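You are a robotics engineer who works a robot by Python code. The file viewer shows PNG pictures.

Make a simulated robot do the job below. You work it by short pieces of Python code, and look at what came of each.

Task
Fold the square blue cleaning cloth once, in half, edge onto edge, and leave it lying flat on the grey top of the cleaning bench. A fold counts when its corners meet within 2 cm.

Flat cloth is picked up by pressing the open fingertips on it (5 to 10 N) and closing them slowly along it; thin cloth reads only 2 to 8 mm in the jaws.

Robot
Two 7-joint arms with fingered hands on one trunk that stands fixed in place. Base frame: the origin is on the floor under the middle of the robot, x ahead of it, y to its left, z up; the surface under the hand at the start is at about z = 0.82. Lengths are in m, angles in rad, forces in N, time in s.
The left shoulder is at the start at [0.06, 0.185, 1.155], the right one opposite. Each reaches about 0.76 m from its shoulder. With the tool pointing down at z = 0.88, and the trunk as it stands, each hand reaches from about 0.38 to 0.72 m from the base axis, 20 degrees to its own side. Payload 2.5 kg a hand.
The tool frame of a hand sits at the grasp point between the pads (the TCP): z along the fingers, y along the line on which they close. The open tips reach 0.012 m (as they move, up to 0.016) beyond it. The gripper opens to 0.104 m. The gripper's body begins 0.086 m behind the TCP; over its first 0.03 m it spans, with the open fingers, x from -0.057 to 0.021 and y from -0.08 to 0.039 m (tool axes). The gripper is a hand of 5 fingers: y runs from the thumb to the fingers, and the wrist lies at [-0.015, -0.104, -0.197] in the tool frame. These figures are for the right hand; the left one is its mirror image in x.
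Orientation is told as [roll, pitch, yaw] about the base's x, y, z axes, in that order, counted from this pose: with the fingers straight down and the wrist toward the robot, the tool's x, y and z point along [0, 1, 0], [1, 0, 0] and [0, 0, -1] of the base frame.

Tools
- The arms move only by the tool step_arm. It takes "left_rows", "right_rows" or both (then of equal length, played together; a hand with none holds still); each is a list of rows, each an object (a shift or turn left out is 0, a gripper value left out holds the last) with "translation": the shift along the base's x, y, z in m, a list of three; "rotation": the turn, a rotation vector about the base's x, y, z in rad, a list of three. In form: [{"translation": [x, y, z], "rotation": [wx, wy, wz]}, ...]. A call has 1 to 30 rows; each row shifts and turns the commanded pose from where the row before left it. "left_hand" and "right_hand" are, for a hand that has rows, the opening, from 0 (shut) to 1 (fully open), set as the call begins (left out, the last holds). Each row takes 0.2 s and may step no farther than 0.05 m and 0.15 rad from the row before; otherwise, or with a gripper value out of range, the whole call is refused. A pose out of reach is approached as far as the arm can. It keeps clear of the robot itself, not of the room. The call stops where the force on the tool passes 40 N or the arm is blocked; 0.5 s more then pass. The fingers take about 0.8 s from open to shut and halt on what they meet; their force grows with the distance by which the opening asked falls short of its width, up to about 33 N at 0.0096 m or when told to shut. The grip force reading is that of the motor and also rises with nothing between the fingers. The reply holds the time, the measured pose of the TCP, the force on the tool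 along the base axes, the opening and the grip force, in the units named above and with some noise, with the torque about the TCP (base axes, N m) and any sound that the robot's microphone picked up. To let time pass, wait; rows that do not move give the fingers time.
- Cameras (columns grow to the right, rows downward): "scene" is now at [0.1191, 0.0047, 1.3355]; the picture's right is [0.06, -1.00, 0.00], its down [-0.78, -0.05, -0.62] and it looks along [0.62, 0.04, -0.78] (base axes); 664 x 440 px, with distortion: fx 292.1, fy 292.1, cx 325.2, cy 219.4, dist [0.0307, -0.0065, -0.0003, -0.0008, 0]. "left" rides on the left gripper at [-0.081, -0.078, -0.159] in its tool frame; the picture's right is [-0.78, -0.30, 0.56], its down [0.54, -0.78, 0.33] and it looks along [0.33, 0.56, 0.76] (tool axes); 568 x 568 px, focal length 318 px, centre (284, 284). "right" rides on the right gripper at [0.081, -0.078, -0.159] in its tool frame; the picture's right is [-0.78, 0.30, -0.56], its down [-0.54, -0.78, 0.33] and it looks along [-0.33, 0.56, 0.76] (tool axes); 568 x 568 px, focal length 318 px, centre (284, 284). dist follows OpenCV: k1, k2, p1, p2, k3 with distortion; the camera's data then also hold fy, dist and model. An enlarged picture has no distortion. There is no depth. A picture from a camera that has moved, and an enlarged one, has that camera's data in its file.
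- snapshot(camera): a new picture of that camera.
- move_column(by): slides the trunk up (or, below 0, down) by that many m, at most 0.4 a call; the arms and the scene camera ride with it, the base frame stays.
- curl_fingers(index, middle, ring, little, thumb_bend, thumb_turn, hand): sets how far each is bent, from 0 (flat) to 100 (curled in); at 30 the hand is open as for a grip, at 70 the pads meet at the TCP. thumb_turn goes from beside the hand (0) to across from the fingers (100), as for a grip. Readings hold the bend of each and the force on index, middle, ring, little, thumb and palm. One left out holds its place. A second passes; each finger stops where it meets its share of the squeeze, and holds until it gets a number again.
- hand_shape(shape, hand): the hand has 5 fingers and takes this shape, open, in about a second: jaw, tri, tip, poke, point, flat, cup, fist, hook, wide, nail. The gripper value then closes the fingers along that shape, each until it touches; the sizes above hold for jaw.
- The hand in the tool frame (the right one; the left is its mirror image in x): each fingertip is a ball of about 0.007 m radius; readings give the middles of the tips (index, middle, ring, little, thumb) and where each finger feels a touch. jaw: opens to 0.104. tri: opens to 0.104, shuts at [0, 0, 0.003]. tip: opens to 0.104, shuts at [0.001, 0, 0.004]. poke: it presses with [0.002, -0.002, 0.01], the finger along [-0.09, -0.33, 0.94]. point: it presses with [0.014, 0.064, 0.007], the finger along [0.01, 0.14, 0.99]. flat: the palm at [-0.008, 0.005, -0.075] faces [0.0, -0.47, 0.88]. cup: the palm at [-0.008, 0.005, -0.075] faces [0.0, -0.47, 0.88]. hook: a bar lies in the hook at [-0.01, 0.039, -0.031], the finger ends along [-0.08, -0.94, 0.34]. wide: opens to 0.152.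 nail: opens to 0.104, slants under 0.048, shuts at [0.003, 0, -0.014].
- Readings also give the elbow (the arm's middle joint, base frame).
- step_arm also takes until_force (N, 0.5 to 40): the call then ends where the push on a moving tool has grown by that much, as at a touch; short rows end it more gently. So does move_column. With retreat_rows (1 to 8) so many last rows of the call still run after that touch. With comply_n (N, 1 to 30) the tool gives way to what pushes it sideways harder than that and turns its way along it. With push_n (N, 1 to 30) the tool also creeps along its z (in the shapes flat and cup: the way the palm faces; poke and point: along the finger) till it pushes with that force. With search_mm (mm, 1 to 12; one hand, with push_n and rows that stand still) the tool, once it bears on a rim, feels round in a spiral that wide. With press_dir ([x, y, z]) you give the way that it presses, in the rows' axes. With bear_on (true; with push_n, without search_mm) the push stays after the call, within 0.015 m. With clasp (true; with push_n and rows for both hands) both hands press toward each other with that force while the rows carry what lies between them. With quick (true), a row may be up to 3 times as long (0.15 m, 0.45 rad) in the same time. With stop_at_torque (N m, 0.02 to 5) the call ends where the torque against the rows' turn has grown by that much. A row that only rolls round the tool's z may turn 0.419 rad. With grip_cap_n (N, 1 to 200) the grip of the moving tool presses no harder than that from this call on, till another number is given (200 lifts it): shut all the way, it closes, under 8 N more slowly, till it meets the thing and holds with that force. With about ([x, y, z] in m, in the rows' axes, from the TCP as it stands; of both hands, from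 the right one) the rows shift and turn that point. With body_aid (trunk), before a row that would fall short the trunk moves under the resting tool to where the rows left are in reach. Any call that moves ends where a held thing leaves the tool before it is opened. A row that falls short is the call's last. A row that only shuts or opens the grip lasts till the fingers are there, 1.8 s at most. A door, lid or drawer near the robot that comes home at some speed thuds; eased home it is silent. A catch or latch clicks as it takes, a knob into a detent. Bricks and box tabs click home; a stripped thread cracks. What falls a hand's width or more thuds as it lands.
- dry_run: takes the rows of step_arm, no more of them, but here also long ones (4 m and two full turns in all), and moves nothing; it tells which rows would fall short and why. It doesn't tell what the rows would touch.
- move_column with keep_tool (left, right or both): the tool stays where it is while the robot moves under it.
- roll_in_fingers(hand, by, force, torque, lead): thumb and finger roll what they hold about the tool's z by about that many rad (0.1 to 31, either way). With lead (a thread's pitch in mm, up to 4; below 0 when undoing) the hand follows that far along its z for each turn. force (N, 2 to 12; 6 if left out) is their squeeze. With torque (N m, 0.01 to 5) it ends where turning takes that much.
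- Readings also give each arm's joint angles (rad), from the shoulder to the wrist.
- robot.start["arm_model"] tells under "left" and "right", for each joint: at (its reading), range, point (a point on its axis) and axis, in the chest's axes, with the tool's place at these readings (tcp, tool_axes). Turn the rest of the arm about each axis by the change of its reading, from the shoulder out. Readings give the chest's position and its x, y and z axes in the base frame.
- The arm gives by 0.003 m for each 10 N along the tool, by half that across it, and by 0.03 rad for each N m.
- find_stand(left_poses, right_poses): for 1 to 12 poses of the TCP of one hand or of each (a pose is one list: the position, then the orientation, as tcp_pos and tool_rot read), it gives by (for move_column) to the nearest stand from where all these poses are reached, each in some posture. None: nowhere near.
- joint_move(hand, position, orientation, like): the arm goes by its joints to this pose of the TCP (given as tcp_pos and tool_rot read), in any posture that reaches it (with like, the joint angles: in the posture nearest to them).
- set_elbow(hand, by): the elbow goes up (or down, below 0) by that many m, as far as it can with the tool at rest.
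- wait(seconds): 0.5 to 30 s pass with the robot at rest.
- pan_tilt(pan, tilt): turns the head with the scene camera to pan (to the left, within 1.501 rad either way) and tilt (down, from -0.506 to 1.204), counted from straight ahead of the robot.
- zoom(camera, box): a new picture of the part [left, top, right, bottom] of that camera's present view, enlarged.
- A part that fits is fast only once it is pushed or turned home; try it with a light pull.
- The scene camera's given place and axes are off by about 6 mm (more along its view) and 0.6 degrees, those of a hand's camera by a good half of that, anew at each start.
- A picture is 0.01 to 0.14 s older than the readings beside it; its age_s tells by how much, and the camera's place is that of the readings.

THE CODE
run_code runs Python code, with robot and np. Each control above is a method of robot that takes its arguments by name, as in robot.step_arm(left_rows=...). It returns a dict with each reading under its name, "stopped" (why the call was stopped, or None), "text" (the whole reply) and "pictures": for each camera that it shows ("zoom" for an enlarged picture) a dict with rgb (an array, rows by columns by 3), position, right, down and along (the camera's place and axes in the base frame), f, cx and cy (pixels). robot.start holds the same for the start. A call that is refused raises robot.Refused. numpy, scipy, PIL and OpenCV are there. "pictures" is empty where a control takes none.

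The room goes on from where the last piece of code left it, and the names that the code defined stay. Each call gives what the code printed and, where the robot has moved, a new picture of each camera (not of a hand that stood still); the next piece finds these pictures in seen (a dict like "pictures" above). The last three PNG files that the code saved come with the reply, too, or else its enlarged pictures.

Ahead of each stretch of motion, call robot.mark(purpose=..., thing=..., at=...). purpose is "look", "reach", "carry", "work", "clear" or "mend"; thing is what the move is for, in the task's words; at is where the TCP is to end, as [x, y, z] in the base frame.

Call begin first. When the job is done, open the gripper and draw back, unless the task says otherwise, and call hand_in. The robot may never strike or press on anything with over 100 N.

Request:
begin()

```text
The code runs in /workdir/runs/start0.
clock: 0.0
left_tcp_pos: [0.4662, 0.1218, 1.0896]
left_tool_rot: [-0.001, -0.002, 0.0]
left_force: [-0.2, 1.1, 0.2]
left_torque: [-0.01, -0.01, -0.02]
left_width: 0.1036
left_grasp_force: 0.1
left_shape: jaw
left_bend: [30.0, 30.0, 30.0, 30.0, 30.0, 97.0]
left_finger forces: [0.1, 0.0, 0.0, 0.0, 0.0, 0.1]
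left_fingertips: [[-0.0066, 0.0579, 0.0029], [0.0112, 0.0585, 0.0045], [0.0285, 0.0601, 0.0006], [0.0427, 0.0568, -0.0189], [0.0001, -0.0587, 0.0021]]
left_joint angles: [1.415, 0.632, -0.852, 1.939, 1.023, -1.916, 0.976]
left_elbow: [0.2871, 0.331, 1.132]
right_tcp_pos: [0.4332, -0.3088, 1.0875]
right_tool_rot: [-0.001, 0.0, -0.001]
right_force: [-0.1, 0.0, 0.1]
right_torque: [0.01, -0.02, 0.01]
right_width: 0.1035
right_grasp_force: 0.1
right_shape: jaw
right_bend: [30.0, 30.0, 30.0, 30.0, 30.0, 97.0]
right_finger forces: [0.0, 0.1, 0.0, 0.0, 0.0, 0.0]
right_fingertips: [[0.0066, 0.0579, 0.0026], [-0.0111, 0.059, 0.0041], [-0.0275, 0.0591, 0.0008], [-0.0428, 0.057, -0.0187], [0.0001, -0.0589, 0.0021]]
right_joint angles: [1.047, 1.189, -0.4, 1.953, -1.888, 1.724, -2.634]
right_elbow: [0.1635, -0.4319, 1.1176]
trunk travel left (down, up): [-0.55, 0.39]
chest position: [-0.0001, 0.0008, 1.1557]
chest axes: [[1.0, 0.0, 0.0], [0.0, 1.0, 0.0], [0.0, 0.0, 1.0]]
head pan, tilt: [0.059, 0.899]
at 0 s; pictures: scene, right, left
```

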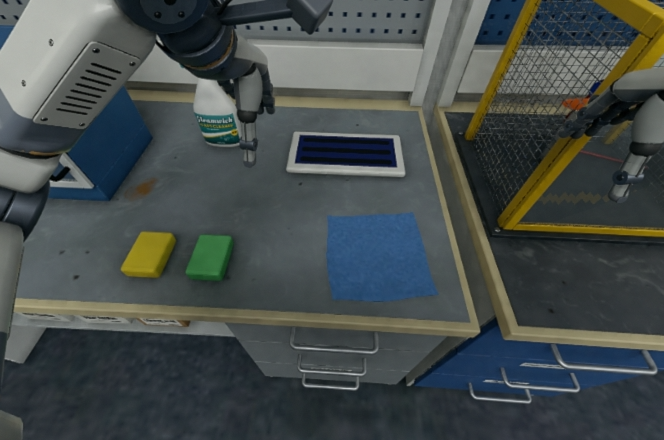

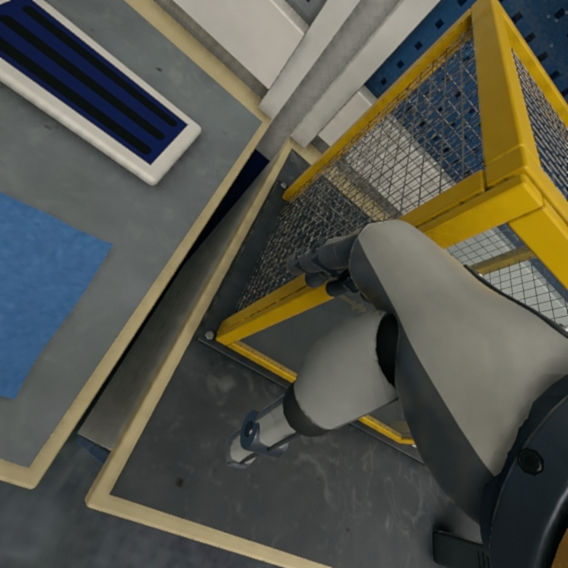

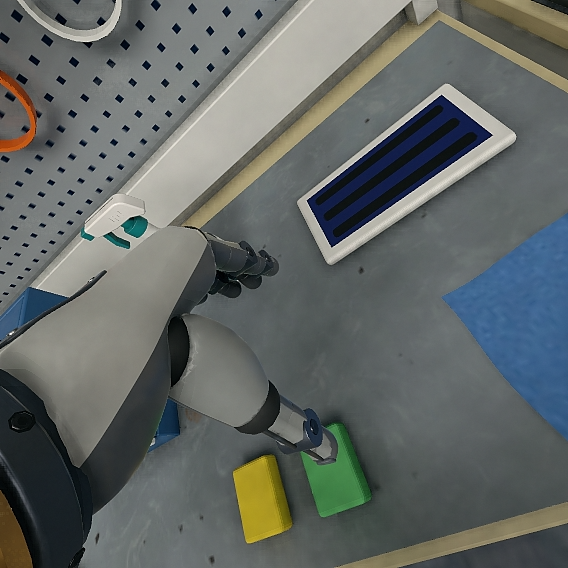

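```python
s=robot.start
print(s.keys())
for k,p in s['pictures'].items():
    print(k,{a:(b if a!='rgb' else b.shape) for a,b in p.items()})
print(s['arm_model'])
z=robot.zoom(camera='scene',box=[300,190,460,320])
print(z['text'])
print({a:(b if a!='rgb' else b.shape) for a,b in z['pictures']['zoom'].items()})
```

```text
dict_keys(['stopped', 'text', 'clock', 'left_tcp_pos', 'left_tool_rot', 'left_force', 'left_torque', 'left_width', 'left_grasp_force', 'left_shape', 'left_bend', 'left_finger forces', 'left_fingertips', 'left_joint angles', 'left_elbow', 'right_tcp_pos', 'right_tool_rot', 'right_force', 'right_torque', 'right_width', 'right_grasp_force', 'right_shape', 'right_bend', 'right_finger forces', 'right_fingertips', 'right_joint angles', 'right_elbow', 'trunk travel left (down, up)', 'chest position', 'chest axes', 'head pan, tilt', 'pictures', 'arm_model'])
scene {'position': array([0.1191, 0.0047, 1.3355]), 'right': array([ 0.0598, -0.9982,  0.    ]), 'down': array([-0.7809, -0.0468, -0.6229]), 'along': array([ 0.6218,  0.0373, -0.7823]), 'f': 292.1, 'cx': 325.2, 'cy': 219.4, 'fy': 292.1, 'dist': array([ 0.0307, -0.0065, -0.0003, -0.0008,  0.    ]), 'model': 'radial', 'age_s': 0.027, 'rgb': (440, 664, 3)}
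right {'position': array([ 0.3552, -0.2272,  1.2469]), 'right': array([ 0.2972, -0.7765,  0.5555]), 'down': array([-0.7771, -0.5349, -0.3318]), 'along': array([ 0.5548, -0.333 , -0.7624]), 'f': 318.3, 'cx': 284.0, 'cy': 284.0, 'age_s': 0.025, 'rgb': (568, 568, 3)}
left {'position': array([0.3875, 0.0406, 1.2496]), 'right': array([-0.2959, -0.7756, -0.5577]), 'down': array([-0.7764,  0.5354, -0.3326]), 'along': array([ 0.5565,  0.3344, -0.7605]), 'f': 318.3, 'cx': 284.0, 'cy': 284.0, 'age_s': 0.035, 'rgb': (568, 568, 3)}
{'left': {'at': [1.41599, 0.63111, -0.8519, 1.93906, 1.02241, -1.9169, 0.97564], 'range': [[-1.15192, 2.96706], [-0.40143, 2.56563], [-2.56563, 2.56563], [0.03491, 2.51327], [-2.86234, 2.86234], [-2.00713, 2.00713], [-3.00197, 3.00197]], 'point': [[0.06, 0.1262, 0.0], [0.06, 0.185, 0.0], [0.1246, 0.2328, -0.0101], [0.2862, 0.3322, -0.022], [0.323, 0.274, 0.0288], [0.3614, 0.1362, 0.1328], [0.3945, 0.1362, 0.0888]], 'axis': [[0.0, -1.0, 0.0], [0.1543, 0.0, 0.988], [-0.7977, -0.5901, 0.1246], [0.2679, -0.5317, -0.8034], [-0.217, 0.7792, -0.588], [-0.6614, -0.5604, -0.4985], [-0.6018, -0.0003, 0.7987]], 'slides': [False, False, False, False, False, False, False], 'tcp': [0.4658, 0.1213, -0.0645], 'tool_axes': [[0.0001, 1.0, 0.0004], [1.0, -0.0001, 0.0], [0.0, 0.0004, -1.0]]}, 'right': {'at': [1.04667, 1.18874, -0.39933, 1.95285, -1.88792, 1.72473, -2.63405], 'range': [[-1.15192, 2.96706], [-0.40143, 2.56563], [-2.56563, 2.56563], [0.03491, 2.51327], [-2.86234, 2.86234], [-2.00713, 2.00713], [-3.00197, 3.00197]], 'point': [[0.06, -0.1262, 0.0], [0.06, -0.185, 0.0], [0.0862, -0.2602, -0.0151], [0.1626, -0.4326, -0.038], [0.2241, -0.4088, 0.0165], [0.3297, -0.3239, 0.1301], [0.3628, -0.3239, 0.0862]], 'axis': [[0.0, -1.0, 0.0], [-0.5004, 0.0, -0.8658], [0.3228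, -0.9279, -0.1866], [-0.5456, -0.3435, 0.7644], [0.5973, 0.4804, 0.6422], [-0.3884, 0.8739, -0.2924], [0.6018, 0.0002, -0.7987]], 'slides': [False, False, False, False, False, False, False], 'tcp': [0.4341, -0.3088, -0.0672], 'tool_axes': [[-0.0003, 1.0, 0.0], [1.0, 0.0003, -0.0001], [-0.0001, 0.0, -1.0]]}}
3.40 times; it has an f, cx and cy of its own
{'position': array([0.1191, 0.0047, 1.3355]), 'right': array([ 0.0598, -0.9982,  0.    ]), 'down': array([-0.7809, -0.0468, -0.6229]), 'along': array([ 0.6218,  0.0373, -0.7823]), 'f': 992.9, 'cx': 146.8, 'cy': 99.7, 'age_s': 0.027, 'rgb': (441, 664, 3)}
at 0 s; pictures: 002_zoom.png
```

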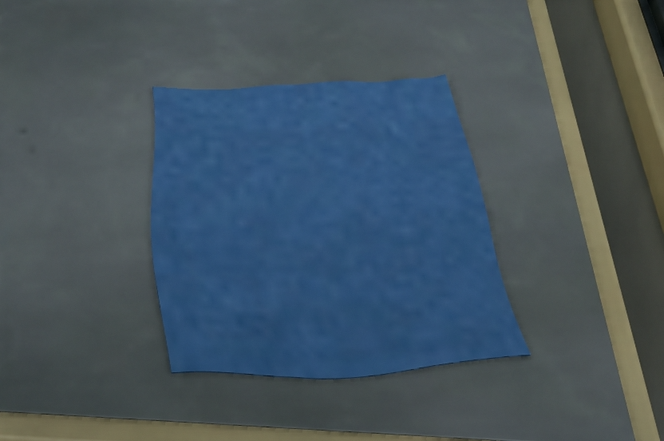

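```python
import cv2
from PIL import Image
def ray(p,u,v):
    if 'dist' in p:
        K=np.array([[p['f'],0,p['cx']],[0,p.get('fy',p['f']),p['cy']],[0,0,1]])
        x,y=cv2.undistortPoints(np.array([[[u,v]]],float),K,np.array(p['dist'],float))[0,0]
    else:
        x,y=(u-p['cx'])/p['f'],(v-p['cy'])/p['f']
    d=p['along']+x*p['right']+y*p['down']
    return np.array(p['position']),d/np.linalg.norm(d)
def onz(p,u,v,z):
    o,d=ray(p,u,v); return o+d*(z-o[2])/d[2]
def tri(*rs):
    A=np.zeros((3,3));b=np.zeros(3)
    for o,d in rs:
        M=np.eye(3)-np.outer(d,d);A+=M;b+=M@o
    x=np.linalg.solve(A,b)
    return x,[float(np.linalg.norm(np.cross(x-o,d))) for o,d in rs]
def proj(p,X):
    v=np.array(X)-p['position']; x=v@p['right']/(v@p['along']); y=v@p['down']/(v@p['along'])
    if 'dist' in p:
        k1,k2,p1,p2,k3=p['dist'];r2=x*x+y*y;c=1+k1*r2+k2*r2*r2
        x,y=x*c+2*p1*x*y+p2*(r2+2*x*x),y*c+p1*(r2+2*y*y)+2*p2*x*y
    return np.array([p['cx']+p['f']*x,p['cy']+p['f']*y])
np.set_printoptions(precision=4,suppress=True)
Z=z['pictures']['zoom'];P=s['pictures']
cs={'FL':(153,87),'FR':(445,75),'NR':(531,354),'NL':(171,372)}
print('FL',tri(ray(Z,*cs['FL']),ray(P['left'],443,296)))
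print('FR',tri(ray(Z,*cs['FR']),ray(P['right'],112,244)))
print('NR',tri(ray(Z,*cs['NR']),ray(P['right'],14,399)))
for zz in (0.82,0.83):
    print({k:onz(Z,*c,zz) for k,c in cs.items()})
# tray corners
print(tri(ray(P['scene'],404,176),ray(P['left'],516,138),ray(P['right'],154,184)))
print(tri(ray(P['scene'],287,171),ray(P['left'],330,264)))
print('bench')
for uv in [(20,302),(470,325),(478,333),(417,108),(60,100)]:
    print(uv,onz(P['scene'],*uv,0.82))
for n,uv in dict(green=[(199,236),(233,236),(220,281),(186,277)],tray=[(287,171),(404,176),(398,135),(293,133)],bottle=[(222,146)],cage=[(500,228),(468,140)]).items():
    print(n,[onz(P['scene'],*u,0.83) for u in uv])
```

```text
FL (array([0.5448, 0.0265, 0.814 ]), [0.0004904339305083744, 0.0004904339305083664])
FR (array([ 0.5531, -0.1659,  0.8329]), [0.00174068615761471, 0.0017406861576146038])
NR (array([ 0.3603, -0.1879,  0.8288]), [0.0023597378295784825, 0.002359737829578493])
{'FL': array([0.54  , 0.0258, 0.82  ]), 'FR': array([ 0.5623, -0.171 ,  0.82  ]), 'NR': array([ 0.3626, -0.1929,  0.82  ]), 'NL': array([0.3404, 0.0048, 0.82  ])}
{'FL': array([0.5318, 0.0254, 0.83  ]), 'FR': array([ 0.5537, -0.1676,  0.83  ]), 'NR': array([ 0.3579, -0.189 ,  0.83  ]), 'NL': array([0.3361, 0.0048, 0.83  ])}
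(array([ 0.6738, -0.1573,  0.8301]), [0.0033588380449659375, 0.0019465531051324541, 0.0017207251210996138])
(array([0.6802, 0.1379, 0.8227]), [0.0008473638594856331, 0.0008473638594856785])
bench
(20, 302) [0.306 0.566 0.82 ]
(470, 325) [ 0.3095 -0.2362  0.82  ]
(478, 333) [ 0.2967 -0.2463  0.82  ]
(417, 108) [ 1.0024 -0.2376  0.82  ]
(60, 100) [0.9687 0.9117 0.82  ]
green [array([0.4604, 0.2911, 0.83  ]), array([0.4646, 0.2202, 0.83  ]), array([0.3608, 0.2178, 0.83  ]), array([0.3655, 0.2841, 0.83  ])]
tray [array([0.6722, 0.1352, 0.83  ]), array([ 0.6712, -0.1597,  0.83  ]), array([ 0.8411, -0.1605,  0.83  ]), array([0.8329, 0.1404, 0.83  ])]
bottle [array([0.7609, 0.3268, 0.83  ])]
cage [array([ 0.5197, -0.3466,  0.83  ]), array([ 0.8277, -0.3526,  0.83  ])]
at 0 s; pictures: none, as the robot has not moved
```

```python
a=robot.zoom(camera='left',box=[420,190,568,450])['pictures']['zoom']
b=robot.zoom(camera='right',box=[0,180,140,410])['pictures']['zoom']
c=robot.zoom(camera='scene',box=[400,0,664,260])['pictures']['zoom']
```

```text
at 0 s; pictures: 003_zoom.png, 004_zoom.png, 005_zoom.png
```

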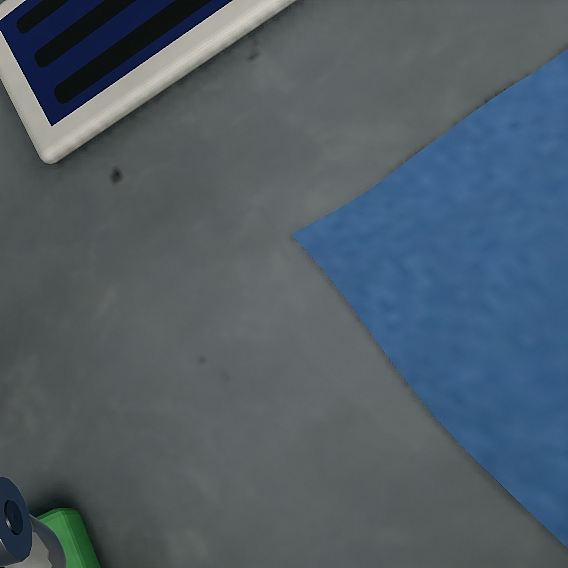

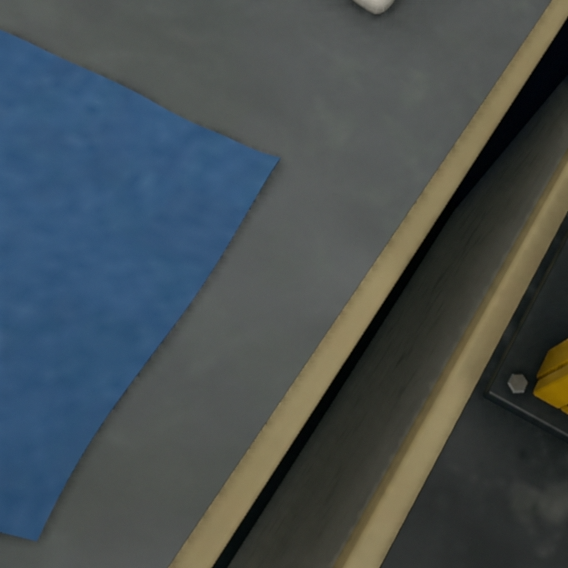

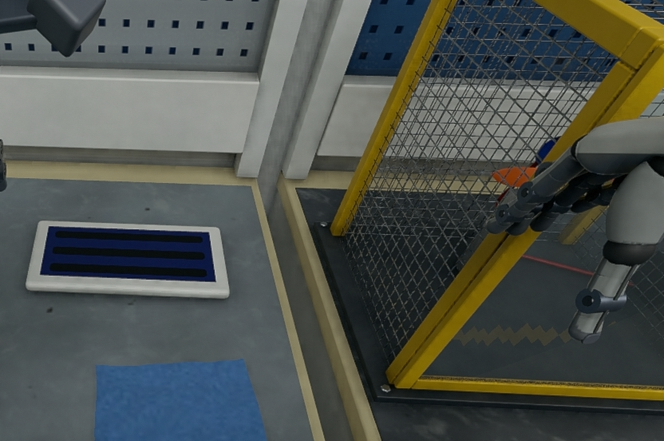

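```python
print('cage top',tri(ray(P['right'],512,178),ray(P['scene'],650,27)))
print('cage foot',tri(ray(P['right'],219,338),ray(P['scene'],500,229)))
print('bolt',tri(ray(P['right'],209,335),ray(c,387,389)))
print('bench corner far right',tri(ray(P['right'],267,122),ray(P['left'],437,12),ray(c,257,179)))
print('bench corner near right',tri(ray(P['right'],37,482),ray(P['scene'],479,331)))
def bluemask(rgb):
    h=cv2.cvtColor(np.ascontiguousarray(rgb),cv2.COLOR_RGB2HSV)
    m=((h[...,0]>95)&(h[...,0]<115)&(h[...,1]>90)&(h[...,2]>60)).astype(np.uint8)
    return m
def topview(p,zz,x0=0.28,x1=0.62,y0=-0.26,y1=0.08,res=0.0005):
    xs=np.arange(x1,x0,-res);ys=np.arange(y1,y0,-res)
    X,Y=np.meshgrid(xs,ys,indexing='ij')
    V=np.stack([X,Y,np.full_like(X,zz)],-1)-p['position']
    w=V@p['along'];x=V@p['right']/w;y=V@p['down']/w
    if 'dist' in p:
        k1,k2,p1,p2,k3=p['dist'];r2=x*x+y*y;cc=1+k1*r2+k2*r2*r2
        x,y=x*cc+2*p1*x*y+p2*(r2+2*x*x),y*cc+p1*(r2+2*y*y)+2*p2*x*y
    return cv2.remap(np.ascontiguousarray(p['rgb']),(p['cx']+p['f']*x-0.5).astype(np.float32),(p['cy']+p['f']*y-0.5).astype(np.float32),cv2.INTER_CUBIC)
def grid(im,x0=0.28,x1=0.62,y0=-0.26,y1=0.08,res=0.0005):
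    im=im.copy()
    for x in np.arange(np.ceil(x0/0.05)*0.05,x1,0.05):
        r=int((x1-x)/res);cv2.line(im,(0,r),(im.shape[1],r),(255,255,0),1);cv2.putText(im,'%.2f'%x,(2,r-2),0,0.4,(255,255,255))
    for y in np.arange(np.ceil(y0/0.05)*0.05,y1,0.05):
        r=int((y1-y)/res);cv2.line(im,(r,0),(r,im.shape[0]),(255,255,0),1);cv2.putText(im,'%.2f'%y,(r+2,12),0,0.4,(255,255,255))
    return im
ims=[grid(topview(p,0.823)) for p in (Z,P['left'],P['right'])]
Image.fromarray(np.hstack(ims)).save('top.png')
for n,p,uv in (('FL left',a,(292,236)),('FR right',b,(280,157)),('NR right',b,(38,540))):
    print(n,[onz(p,*uv,zz) for zz in (0.82,0.825,0.83)])
```

```text
cage top (array([ 0.5382, -0.3534,  1.2006]), [0.0012171685456515333, 0.0012171685456515097])
cage foot (array([ 0.5173, -0.3459,  0.8297]), [7.913797620738466e-05, 7.913797620744023e-05])
bolt (array([ 0.5064, -0.3299,  0.843 ]), [0.003291747824036416, 0.0032917478240364396])
bench corner far right (array([ 0.9909, -0.2421,  0.8288]), [0.00517622707168905, 0.005122985515312169, 0.005809713725957731])
bench corner near right (array([ 0.3039, -0.2489,  0.8152]), [0.003094734983582965, 0.0030947349835830137])
FL left [array([0.541 , 0.0299, 0.82  ]), array([0.5393, 0.03  , 0.825 ]), array([0.5375, 0.0301, 0.83  ])]
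FR right [array([ 0.5624, -0.1638,  0.82  ]), array([ 0.56  , -0.1645,  0.825 ]), array([ 0.5575, -0.1653,  0.83  ])]
NR right [array([ 0.3628, -0.1862,  0.82  ]), array([ 0.3627, -0.1867,  0.825 ]), array([ 0.3626, -0.1872,  0.83  ])]
at 0 s; pictures: none, as the robot has not moved
```

View /workdir/runs/start0/top.png

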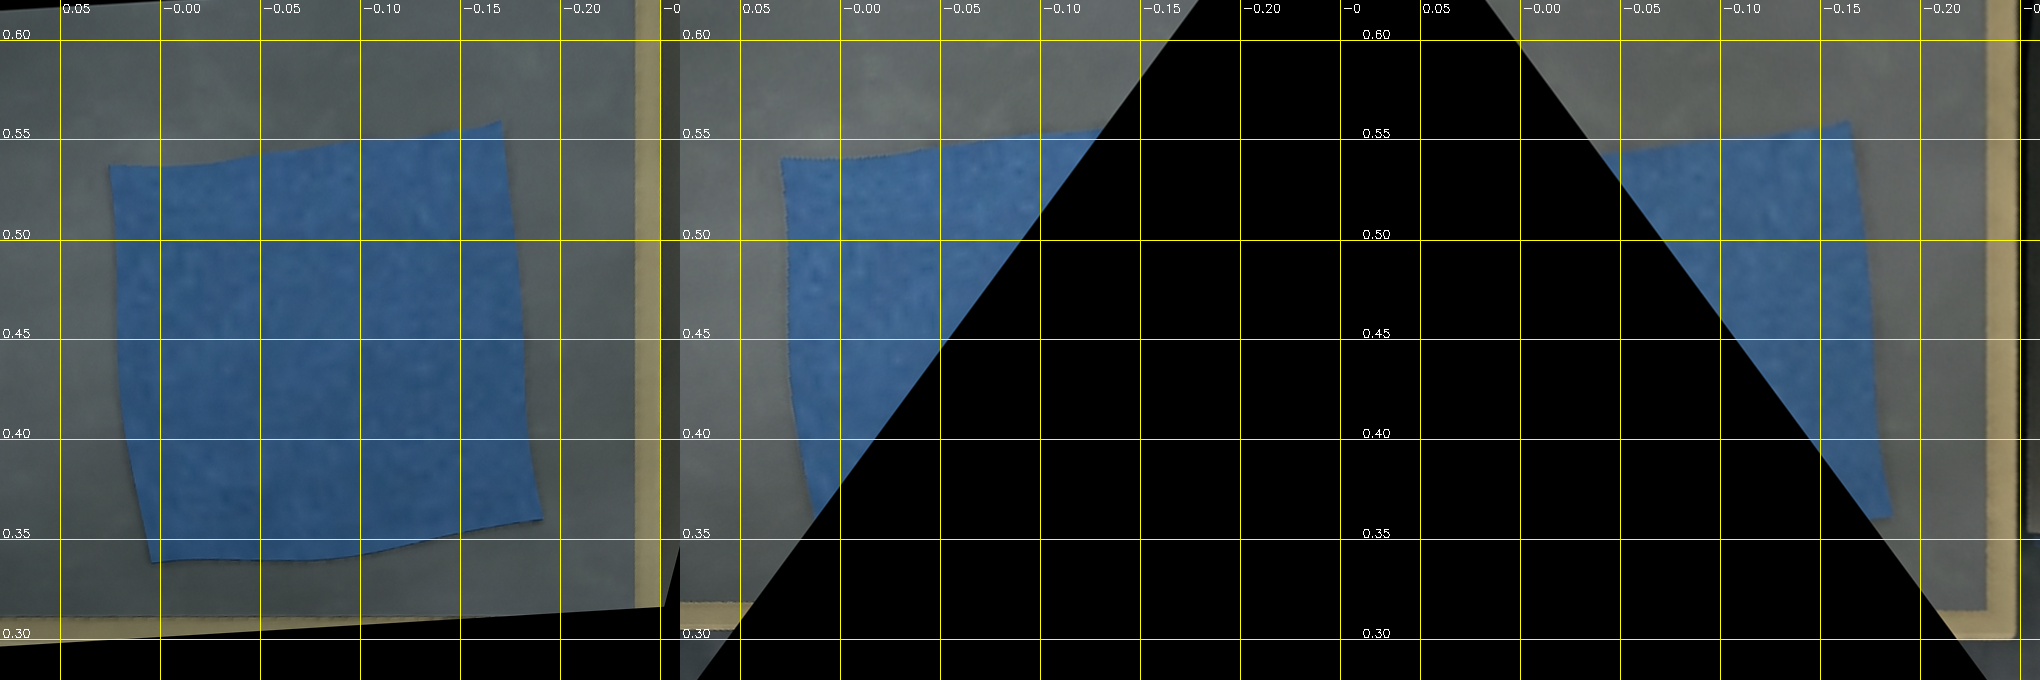

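```python
from scipy.spatial.transform import Rotation as Rot
C=dict(FL=np.array([0.539,0.029]),FR=np.array([0.560,-0.166]),NR=np.array([0.361,-0.188]),NL=np.array([0.339,0.008]))
ex=(C['FL']+C['FR']-C['NL']-C['NR']);ex/=np.linalg.norm(ex);ey=np.array([-ex[1],ex[0]])
th=np.arctan2(ex[1],ex[0]);print(np.degrees(th))
R0=np.array([[0,1,0],[1,0,0],[0,0,-1.]]).T
def Rof(rpy): return Rot.from_euler('xyz',rpy)
def rpy(R): return R.as_euler('xyz')
def pinch(side,yawin,L0=0.05,s0=0.007,t0=0.013):
    sg=1 if side=='right' else -1
    yaw=th+sg*yawin
    d=np.array([np.cos(yaw),np.sin(yaw)])
    thumb=C['NR' if sg>0 else 'NL']+s0*ex+sg*t0*ey
    return np.r_[thumb+d*L0/2,0.83],yaw
st=s
def rows_to(st,side,p,R,n=1):
    dp=np.array(p)-np.array(st[side+'_tcp_pos']); dr=(R*Rof(st[side+'_tool_rot']).inv()).as_rotvec()
    return [dict(translation=list(dp/n),rotation=list(dr/n)) for i in range(n)]
eyv=np.r_[ey,0];exv=np.r_[ex,0]
for yi in (10,20,30):
  for pit in (30,50):
    rows={};poses={}
    for side in ('left','right'):
        p,yaw=pinch(side,np.radians(yi)); R=Rof([0,0,yaw])
        rr=rows_to(s,side,p+[0,0,0.04],R)+[dict(translation=[0,0,-0.04])]
        rr+=[dict(translation=list(0.065*exv+[0,0,0.06]),rotation=list(eyv*np.radians(pit)/2)),dict(translation=list(0.065*exv+[0,0,-0.05]),rotation=list(eyv*np.radians(pit)/2))]
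        rows[side]=rr
        poses[side]=[list(p)+[0,0,yaw],list(p+0.13*exv+[0,0,.01])+list(rpy(Rot.from_rotvec(eyv*np.radians(pit))*R))]
    print(yi,pit,robot.dry_run(left_rows=rows['left'],right_rows=rows['right'])['text'])
    print(robot.find_stand(left_poses=poses['left'],right_poses=poses['right'])['text'])
```

```text
6.150993381814836
10 30 every row is in reach
left fingertips at the last pose, as now bent (base frame): [[0.55, -0.003, 0.81], [0.551, 0.014, 0.807], [0.554, 0.031, 0.809], [0.562, 0.047, 0.826], [0.449, 0.012, 0.868]]
right fingertips at the last pose, as now bent (base frame): [[0.566, -0.132, 0.81], [0.57, -0.149, 0.807], [0.577, -0.165, 0.809], [0.588, -0.179, 0.825], [0.471, -0.169, 0.868]]
by: -0.1
10 50 left hand would fall short: row 4 (row 4: the arm is stretched; short by 0.013 m and 0.07 rad; no clear posture reaches the last pose from here; it does with the tool turned by [0.244, -0.401, -0.227] rad about the base axes; with body_aid the robot looks for a place from which the rows are in reach)
right hand would fall short: row 4 (row 4: joint 7 at its end (1 is at the shoulder); short by 0.026 m and 0.14 rad; no clear posture reaches the last pose from here; it does with the tool turned by [0.314, -0.262, -0.332] rad about the base axes; with body_aid the robot looks for a place from which the rows are in reach)
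left fingertips at the last pose, as now bent (base frame): [[0.536, -0.005, 0.796], [0.536, 0.012, 0.792], [0.54, 0.029, 0.792], [0.553, 0.046, 0.804], [0.461, 0.014, 0.884]]
right fingertips at the last pose, as now bent (base frame): [[0.553, -0.134, 0.795], [0.556, -0.15, 0.792], [0.563, -0.166, 0.792], [0.579, -0.18, 0.804], [0.483, -0.168, 0.884]]
by: None
20 30 right hand would fall short: row 4 (row 4: joint 7 at its end (1 is at the shoulder); short by 0.018 m and 0.052 rad; another posture of the arm reaches the last pose; with body_aid the robot looks for a place from which the rows are in reach)
left fingertips at the last pose, as now bent (base frame): [[0.547, -0.017, 0.812], [0.55, -0.001, 0.808], [0.557, 0.015, 0.808], [0.566, 0.031, 0.823], [0.45, 0.018, 0.867]]
right fingertips at the last pose, as now bent (base frame): [[0.56, -0.119, 0.812], [0.567, -0.134, 0.807], [0.576, -0.149, 0.808], [0.59, -0.163, 0.823], [0.473, -0.175, 0.866]]
by: -0.1
20 50 left hand would fall short: row 4 (row 4: the arm is stretched; short by 0.013 m and 0.07 rad; no clear posture reaches the last pose from here; it does with the tool turned by [-0.035, -0.244, 0.07] rad about the base axes; with body_aid the robot looks for a place from which the rows are in reach)
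right hand would fall short: row 4 (row 4: joint 7 at its end (1 is at the shoulder); short by 0.05 m and 0.262 rad; no clear posture reaches the last pose from here; it does with the tool turned by [0.175, -0.471, -0.14] rad about the base axes; with body_aid the robot looks for a place from which the rows are in reach)
left fingertips at the last pose, as now bent (base frame): [[0.534, -0.019, 0.799], [0.536, -0.003, 0.793], [0.542, 0.014, 0.79], [0.556, 0.03, 0.801], [0.461, 0.019, 0.882]]
right fingertips at the last pose, as now bent (base frame): [[0.548, -0.121, 0.798], [0.553, -0.136, 0.792], [0.561, -0.151, 0.791], [0.579, -0.164, 0.8], [0.484, -0.173, 0.882]]
by: None
30 30 right hand would fall short: row 4 (row 4: joint 7 at its end (1 is at the shoulder); short by 0.069 m and 0.209 rad; another posture of the arm reaches the last pose; with body_aid the robot looks for a place from which the rows are in reach)
left fingertips at the last pose, as now bent (base frame): [[0.542, -0.031, 0.815], [0.548, -0.016, 0.809], [0.556, 0.0, 0.808], [0.569, 0.015, 0.822], [0.451, 0.024, 0.865]]
right fingertips at the last pose, as now bent (base frame): [[0.552, -0.107, 0.814], [0.561, -0.121, 0.809], [0.572, -0.134, 0.808], [0.588, -0.147, 0.821], [0.475, -0.18, 0.864]]
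by: -0.1
30 50 left hand would fall short: row 4 (row 4: the arm is stretched; short by 0.014 m and 0.07 rad; no clear posture reaches the last pose from here; it does with the tool turned by [0.14, -0.489, -0.105] rad about the base axes; with body_aid the robot looks for a place from which the rows are in reach)
right hand would fall short: row 3, 4 (row 3: joint 7 at its end (1 is at the shoulder); short by 0.008 m and 0.035 rad; no clear posture reaches the last pose from here; it does with the tool turned by [0.209, -0.436, -0.209] rad about the base axes; with body_aid the robot looks for a place from which the rows are in reach)
left fingertips at the last pose, as now bent (base frame): [[0.53, -0.032, 0.803], [0.534, -0.017, 0.795], [0.542, -0.002, 0.79], [0.558, 0.014, 0.799], [0.462, 0.025, 0.879]]
right fingertips at the last pose, as now bent (base frame): [[0.541, -0.109, 0.802], [0.548, -0.122, 0.794], [0.558, -0.136, 0.79], [0.578, -0.148, 0.798], [0.486, -0.179, 0.878]]
by: None
at 0 s; pictures: scene
```

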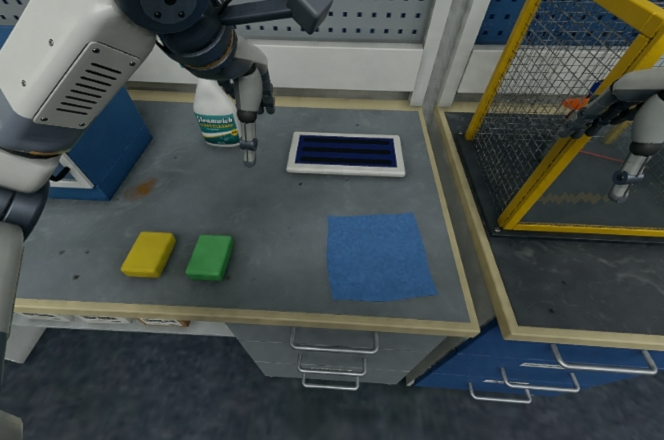

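```python
d=robot.zoom(camera='scene',box=[200,0,360,100])['pictures']['zoom']
print(proj(d,P['left']['position']),d['f'],(P['left']['position']-d['position'])@d['along'])
AM=s['arm_model']
def fk(side,q,chest=np.array([0,0,1.155])):
    m=AM[side];R=np.eye(3);t=np.zeros(3);pts=[]
    for i in range(7):
        pt=np.array(m['point'][i]);ax=np.array(m['axis'][i]);ax=ax/np.linalg.norm(ax)
        pts.append(R@pt+t+chest)
        Ri=Rot.from_rotvec(ax*(q[i]-m['at'][i])).as_matrix()
        t=R@(pt-Ri@pt)+t;R=R@Ri
    return R@np.array(m['tcp'])+t+chest,R@np.array(m['tool_axes']).T,np.array(pts)
for side in ('left','right'):
    print(fk(side,s[side+'_joint angles']))
for yi in (20,25,30,35):
    rows={}
    for side in ('left','right'):
        p,yaw=pinch(side,np.radians(yi)); R=Rof([0,0,yaw])
        rr=rows_to(s,side,p+[0,0,0.04],R)+[dict(translation=[0,0,-0.04])]
        rr+=[dict(translation=list(0.065*exv+[0,0,0.06])),dict(translation=list(0.07*exv+[0,0,-0.05])),dict(translation=list(0.05*exv)),dict(translation=[0,0,0.1])]
        rows[side]=rr
    print(yi,robot.dry_run(left_rows=rows['left'],right_rows=rows['right'])['text'])
```

```text
[415.7878  99.9732] 1223.4 0.23542975999999993
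(array([0.4658, 0.1214, 1.0901]), array([[-0.0003,  1.    , -0.001 ],
       [ 1.    ,  0.0003, -0.0003],
       [-0.0003, -0.001 , -1.    ]]), array([[0.06  , 0.1262, 1.155 ],
       [0.06  , 0.185 , 1.155 ],
       [0.1245, 0.2329, 1.1448],
       [0.286 , 0.3324, 1.1328],
       [0.323 , 0.2742, 1.1835],
       [0.3616, 0.1364, 1.2875],
       [0.3947, 0.1364, 1.2434]]))
(array([ 0.4342, -0.3088,  1.0878]), array([[-0.0004,  1.    ,  0.0003],
       [ 1.    ,  0.0004, -0.0002],
       [-0.0002,  0.0003, -1.    ]]), array([[ 0.06  , -0.1262,  1.155 ],
       [ 0.06  , -0.185 ,  1.155 ],
       [ 0.0862, -0.2602,  1.1399],
       [ 0.1626, -0.4326,  1.1171],
       [ 0.2241, -0.4088,  1.1715],
       [ 0.3297, -0.3238,  1.2851],
       [ 0.3628, -0.3239,  1.2412]]))
20 every row is in reach
left fingertips at the last pose, as now bent (base frame): [[0.61, -0.011, 0.938], [0.615, 0.006, 0.937], [0.62, 0.022, 0.941], [0.621, 0.037, 0.96], [0.498, 0.023, 0.939]]
right fingertips at the last pose, as now bent (base frame): [[0.623, -0.112, 0.937], [0.632, -0.127, 0.936], [0.639, -0.142, 0.94], [0.644, -0.157, 0.959], [0.521, -0.17, 0.938]]
25 every row is in reach
left fingertips at the last pose, as now bent (base frame): [[0.607, -0.017, 0.938], [0.614, -0.002, 0.937], [0.62, 0.014, 0.941], [0.622, 0.029, 0.96], [0.499, 0.026, 0.939]]
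right fingertips at the last pose, as now bent (base frame): [[0.619, -0.106, 0.937], [0.629, -0.12, 0.936], [0.638, -0.135, 0.94], [0.644, -0.149, 0.959], [0.522, -0.172, 0.938]]
30 right hand would fall short: row 5, 6 (row 5: joint 7 at its end (1 is at the shoulder); short by 0.031 m and 0.0 rad; another posture of the arm reaches the last pose; with body_aid the robot looks for a place from which the rows are in reach)
left fingertips at the last pose, as now bent (base frame): [[0.604, -0.024, 0.938], [0.612, -0.009, 0.937], [0.62, 0.006, 0.941], [0.623, 0.021, 0.96], [0.5, 0.029, 0.939]]
right fingertips at the last pose, as now bent (base frame): [[0.615, -0.101, 0.937], [0.626, -0.114, 0.936], [0.636, -0.127, 0.94], [0.643, -0.141, 0.959], [0.524, -0.175, 0.938]]
35 right hand would fall short: row 4, 5, 6 (row 4: joint 7 at its end (1 is at the shoulder); short by 0.024 m and 0.0 rad; another posture of the arm reaches the last pose; with body_aid the robot looks for a place from which the rows are in reach)
left fingertips at the last pose, as now bent (base frame): [[0.601, -0.03, 0.938], [0.61, -0.016, 0.937], [0.619, -0.001, 0.941], [0.623, 0.013, 0.96], [0.501, 0.032, 0.939]]
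right fingertips at the last pose, as now bent (base frame): [[0.61, -0.095, 0.937], [0.622, -0.107, 0.936], [0.633, -0.12, 0.94], [0.641, -0.133, 0.959], [0.526, -0.177, 0.938]]
at 0 s; pictures: scene, 019_zoom.png
```

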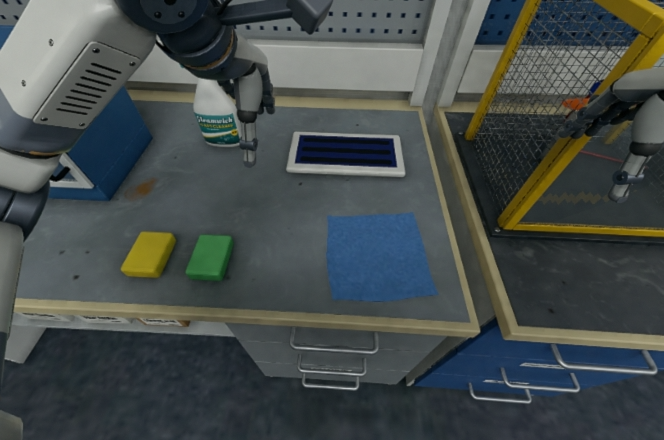

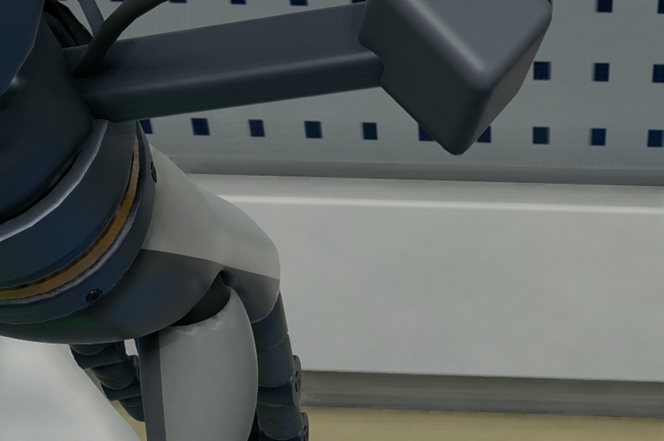

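```python
def ease(n):
    t=np.linspace(0,1,n+1); return 0.5*(t*t*(3-2*t))+0.5*(0.5-0.5*np.cos(np.pi*t))
def path_rows(st,side,pts,Rs):
    p=np.array(st[side+'_tcp_pos']);R=Rof(st[side+'_tool_rot']);rows=[]
    for q,Q in zip(pts,Rs):
        rows.append(dict(translation=[float(v) for v in q-p],rotation=[float(v) for v in (Q*R.inv()).as_rotvec()]));p,R=q,Q
    return rows
def curve(st,side,p1,R1,n,ctrl=None):
    p0=np.array(st[side+'_tcp_pos']);Ra=Rof(st[side+'_tool_rot']);dr=(R1*Ra.inv()).as_rotvec()
    p1=np.array(p1);cc=(p0+p1)/2 if ctrl is None else np.array(ctrl)
    ts=ease(n)[1:]
    return path_rows(st,side,[(1-t)**2*p0+2*t*(1-t)*cc+t*t*p1 for t in ts],[Rot.from_rotvec(dr*t)*Ra for t in ts])
def show(r):
    for k in ('stopped','clock'): print(k,r.get(k))
    for sd in ('left','right'):
        print(sd,*[f"{k}={r.get(sd+'_'+k)}" for k in ('tcp_pos','tool_rot','force','width','grasp_force','finger forces','fingertips','joint angles','elbow')],sep='\n   ')
YI=dict(left=np.radians(28),right=np.radians(27))
G={sd:pinch(sd,YI[sd],t0=0.012) for sd in YI};print(G)
rows={}
for sd in G:
    p,yaw=G[sd];tgt=np.r_[p[:2],0.865]
    p0=np.array(s[sd+'_tcp_pos'])
    rows[sd]=curve(s,sd,tgt,Rof([0,0,yaw]),11,ctrl=np.r_[0.2*p0[:2]+0.8*tgt[:2],1.0])
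dr=robot.dry_run(left_rows=rows['left'],right_rows=rows['right']);print(dr['text'])
if 'every row is in reach' in dr['text']:
    robot.mark(purpose='reach',thing='near corners of the blue cleaning cloth',at=[float(v) for v in G['right'][0]])
    st=robot.step_arm(left_rows=rows['left'],right_rows=rows['right'],left_hand=0.35,right_hand=0.35)
    show(st)
```

```text
{'left': (array([ 0.3704, -0.0125,  0.83  ]), np.float64(-0.3813371037773627)), 'right': (array([ 0.3876, -0.1616,  0.83  ]), np.float64(0.5785939848195185))}
every row is in reach
left fingertips at the last pose, as now bent (base frame): [[0.422, -0.04, 0.863], [0.429, -0.025, 0.862], [0.436, -0.009, 0.866], [0.439, 0.006, 0.885], [0.315, 0.009, 0.864]]
right fingertips at the last pose, as now bent (base frame): [[0.434, -0.125, 0.862], [0.444, -0.139, 0.861], [0.453, -0.153, 0.865], [0.46, -0.166, 0.884], [0.339, -0.194, 0.863]]
stopped None
clock 2.6
left
   tcp_pos=[0.3681, -0.0126, 0.8655]
   tool_rot=[0.005, 0.0, -0.379]
   force=[0.6, 0.3, -0.2]
   width=0.0367
   grasp_force=0.0
   finger forces=[0.0, 0.0, 0.0, 0.0, 0.0, 0.0]
   fingertips=[[-0.006, 0.0245, 0.0039], [0.0103, 0.0253, 0.0037], [0.027, 0.0262, 0.0002], [0.0415, 0.028, -0.012], [-0.0001, -0.026, 0.0035]]
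   joint angles=[1.1, 0.51, -1.491, 2.199, 0.531, -1.487, 1.26]
   elbow=[0.2803, 0.299, 1.0434]
right
   tcp_pos=[0.3882, -0.1608, 0.8623]
   tool_rot=[0.002, 0.008, 0.578]
   force=[-0.1, 0.2, -0.2]
   width=0.0369
   grasp_force=0.1
   finger forces=[0.1, 0.0, 0.0, 0.0, 0.0, 0.0]
   fingertips=[[0.0059, 0.0253, 0.0037], [-0.0109, 0.0253, 0.0043], [-0.0273, 0.0256, 0.0001], [-0.0416, 0.0287, -0.0123], [0.0001, -0.0265, 0.0034]]
   joint angles=[0.459, 1.101, -0.689, 2.227, -2.22, 1.077, -2.787]
   elbow=[0.1324, -0.4184, 1.0375]
at 3 s; pictures: scene, right, left
```

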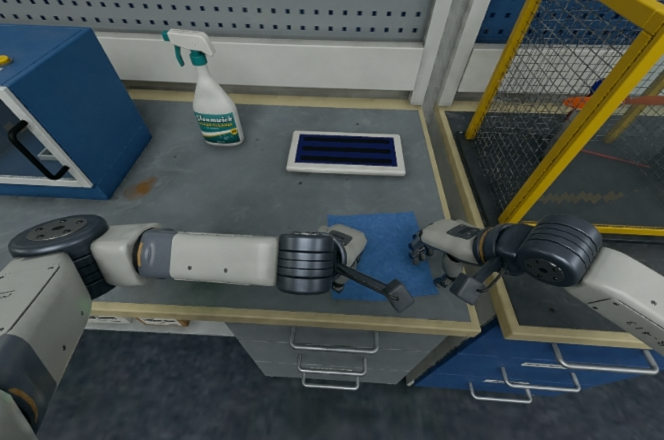

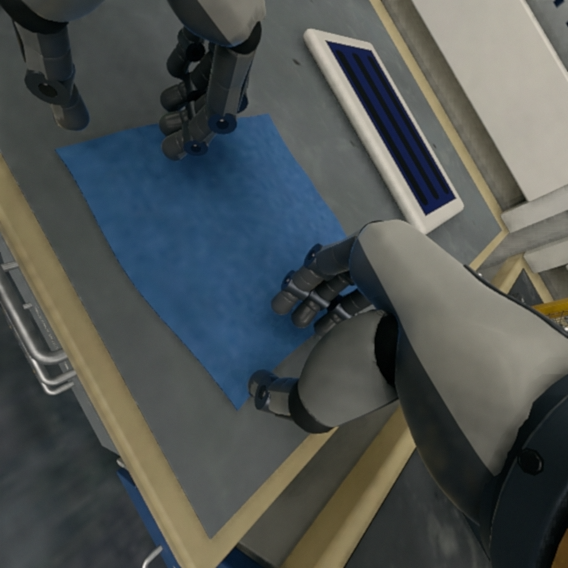

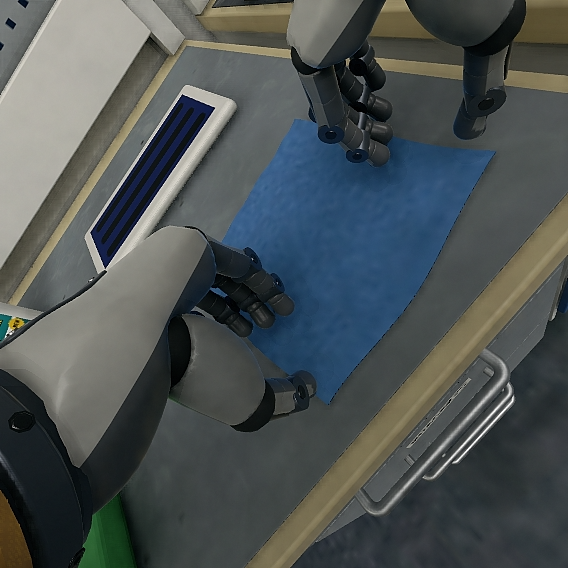

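```python
S1=dict(seen)
L,Rr=S1['left'],S1['right']
print(L['position'],Rr['position'])
print('NL',tri(ray(L,329.5,405),ray(Rr,56,150)))
print('NR',tri(ray(L,496,152),ray(Rr,238,410)))
print('FL',tri(ray(a,292,236),ray(Rr,269,114)))
print('FR',tri(ray(b,280,157),ray(L,296,119)))
for zz in (0.82,0.824):
    print(zz,'NL',onz(L,329.5,405,zz),onz(Rr,56,150,zz),'NR',onz(L,496,152,zz),onz(Rr,238,410,zz),'FL',onz(Rr,269,114,zz),'FR',onz(L,296,119,zz))
def tips(st,sd):
    R=Rof(st[sd+'_tool_rot']).as_matrix()@R0
    return np.array(st[sd+'_tcp_pos'])+np.array(st[sd+'_fingertips'])@R.T
ims=[]
for p in (L,Rr):
    im=grid(topview(p,0.823))
    for sd in ('left','right'):
        for t in tips(st,sd):
            cv2.circle(im,(int((0.08-t[1])/0.0005),int((0.62-t[0])/0.0005)),14,(255,0,0),1)
    ims.append(im)
Image.fromarray(np.hstack(ims)).save('top1.png')
print(tips(st,'left'),tips(st,'right'))
```

```text
[ 0.267  -0.0603  1.025 ] [ 0.2792 -0.1361  1.022 ]
NL (array([0.3397, 0.0042, 0.8284]), [0.0012420870411721917, 0.001242087041172141])
NR (array([ 0.3644, -0.1879,  0.8216]), [0.001741241097436949, 0.001741241097436738])
FL (array([0.5401, 0.0299, 0.8228]), [0.00011211381440744746, 0.00011211381440766604])
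FR (array([ 0.5588, -0.1653,  0.8266]), [0.0006446790531065565, 0.0006446790531063142])
0.82 NL [0.3442 0.0074 0.82  ] [0.341  0.0098 0.82  ] NR [ 0.3671 -0.189   0.82  ] [ 0.3632 -0.1885  0.82  ] FL [0.5439 0.0322 0.82  ] FR [ 0.5677 -0.1691  0.82  ]
0.824 NL [0.3427 0.0061 0.824 ] [0.3398 0.0069 0.824 ] NR [ 0.3651 -0.1865  0.824 ] [ 0.3616 -0.1875  0.824 ] FL [0.5387 0.0289 0.824 ] FR [ 0.5618 -0.167   0.824 ]
[[ 0.3886 -0.0272  0.8616]
 [ 0.3954 -0.0124  0.8619]
 [ 0.4024  0.0028  0.8654]
 [ 0.4094  0.0155  0.8777]
 [ 0.3439 -0.0031  0.862 ]] [[ 0.4061 -0.142   0.8584]
 [ 0.4153 -0.1561  0.8578]
 [ 0.4246 -0.1697  0.8619]
 [ 0.4351 -0.1799  0.8743]
 [ 0.3659 -0.1752  0.8591]]
at 3 s; pictures: top1.png
```

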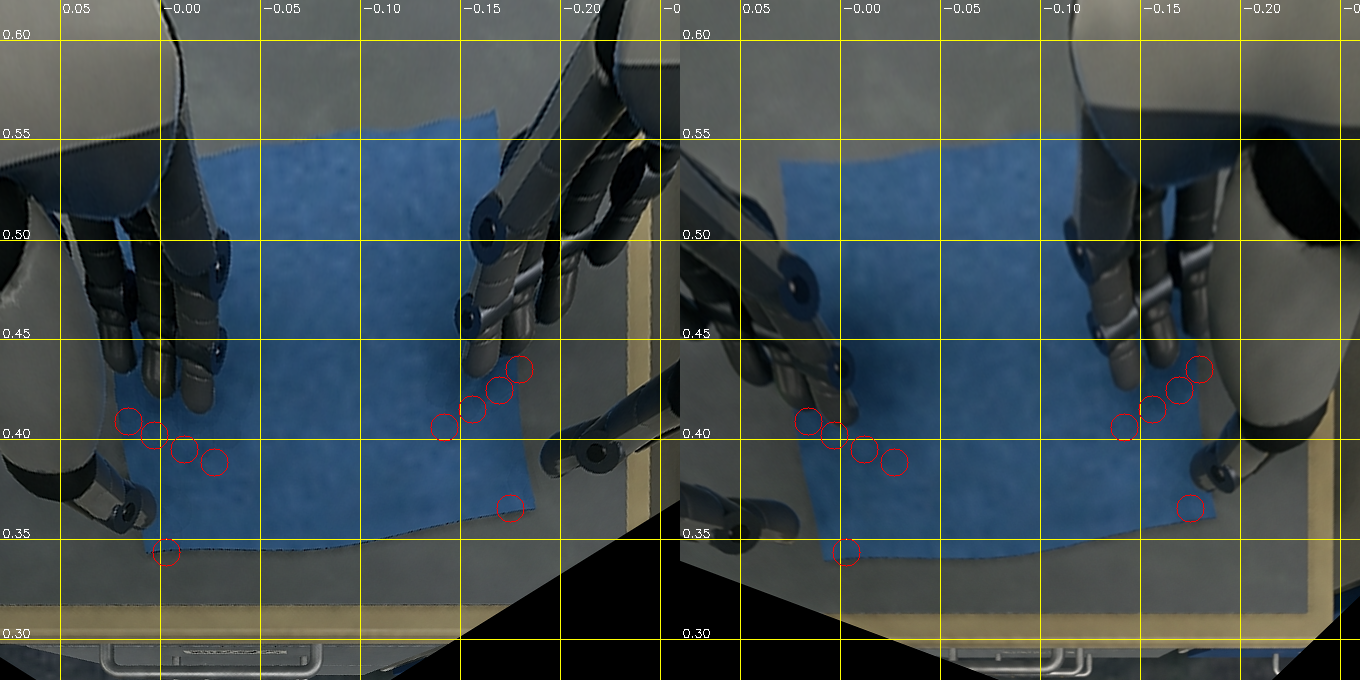

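```python
C=dict(FL=np.array([0.539,0.029]),FR=np.array([0.560,-0.166]),NR=np.array([0.363,-0.1875]),NL=np.array([0.341,0.0065]))
def T(*v): return dict(translation=[float(x) for x in (v if len(v)==3 else v[0])])
lr=[T(0.003,0,-0.012),T(0.002,0,-0.012)]+[T(0,0,-0.003)]*6
rr=[T(0.002,0,-0.010),T(0.001,0,-0.011)]+[T(0,0,-0.003)]*6
robot.mark(purpose='reach',thing='near corners of the blue cleaning cloth',at=[0.391,-0.161,0.833])
st=robot.step_arm(left_rows=lr,right_rows=rr,until_force=3)
print(st['text'])
print(tips(st,'left'),tips(st,'right'))
```

```text
clock: 5.2
left_tcp_pos: [0.3752, -0.0131, 0.8328]
left_tool_rot: [0.003, 0.0, -0.379]
left_force: [0.3, 0.8, 2.1]
left_torque: [0.04, -0.01, 0.02]
left_width: 0.0369
left_grasp_force: 0.1
left_shape: jaw
left_bend: [57.0, 56.0, 56.0, 56.0, 55.0, 100.0]
left_finger forces: [0.0, 0.0, 0.0, 0.0, 0.0, 0.1]
left_fingertips: [[-0.006, 0.0245, 0.0039], [0.0103, 0.0253, 0.0037], [0.027, 0.0262, 0.0002], [0.0415, 0.028, -0.012], [-0.0001, -0.026, 0.0035]]
left_joint angles: [1.033, 0.51, -1.534, 2.121, 0.442, -1.4, 1.25]
left_elbow: [0.2696, 0.2982, 1.0295]
right_tcp_pos: [0.3914, -0.1622, 0.8342]
right_tool_rot: [0.002, 0.008, 0.578]
right_force: [-0.5, -0.1, -0.6]
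right_torque: [0.0, -0.02, -0.02]
right_width: 0.0376
right_grasp_force: 0.2
right_shape: jaw
right_bend: [56.0, 56.0, 56.0, 56.0, 55.0, 100.0]
right_finger forces: [0.1, 0.0, 0.1, 0.0, 0.0, 0.0]
right_fingertips: [[0.0059, 0.0253, 0.0037], [-0.0109, 0.0253, 0.0043], [-0.0273, 0.0256, 0.0001], [-0.0416, 0.0287, -0.0123], [0.0001, -0.0265, 0.0034]]
right_joint angles: [0.403, 1.073, -0.723, 2.164, -2.286, 1.004, -2.812]
right_elbow: [0.1297, -0.4163, 1.0281]
left joints allow a turn about the tool's z of: [3.84, -1.92]
right joints allow a turn about the tool's z of: [5.934, -0.175]
trunk travel left (down, up): [-0.547, 0.393]
chest position: [0.0001, 0.0003, 1.1521]
chest axes: [[1.0, 0.0, 0.0003], [0.0, 1.0, -0.0001], [-0.0003, 0.0001, 1.0]]
head pan, tilt: [0.059, 0.899]
stopped in row 8 (left hand): the force on the tool changed by as much as was asked; the commanded pose now lies on the row's line, as far along as the tool got
[[ 0.3957 -0.0277  0.8289]
 [ 0.4025 -0.0129  0.8291]
 [ 0.4095  0.0023  0.8327]
 [ 0.4166  0.0151  0.8449]
 [ 0.351  -0.0036  0.8293]] [[ 0.4093 -0.1434  0.8303]
 [ 0.4185 -0.1575  0.8297]
 [ 0.4278 -0.1711  0.8338]
 [ 0.4383 -0.1813  0.8462]
 [ 0.3691 -0.1766  0.831 ]]
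at 5 s; pictures: scene, right, left
```

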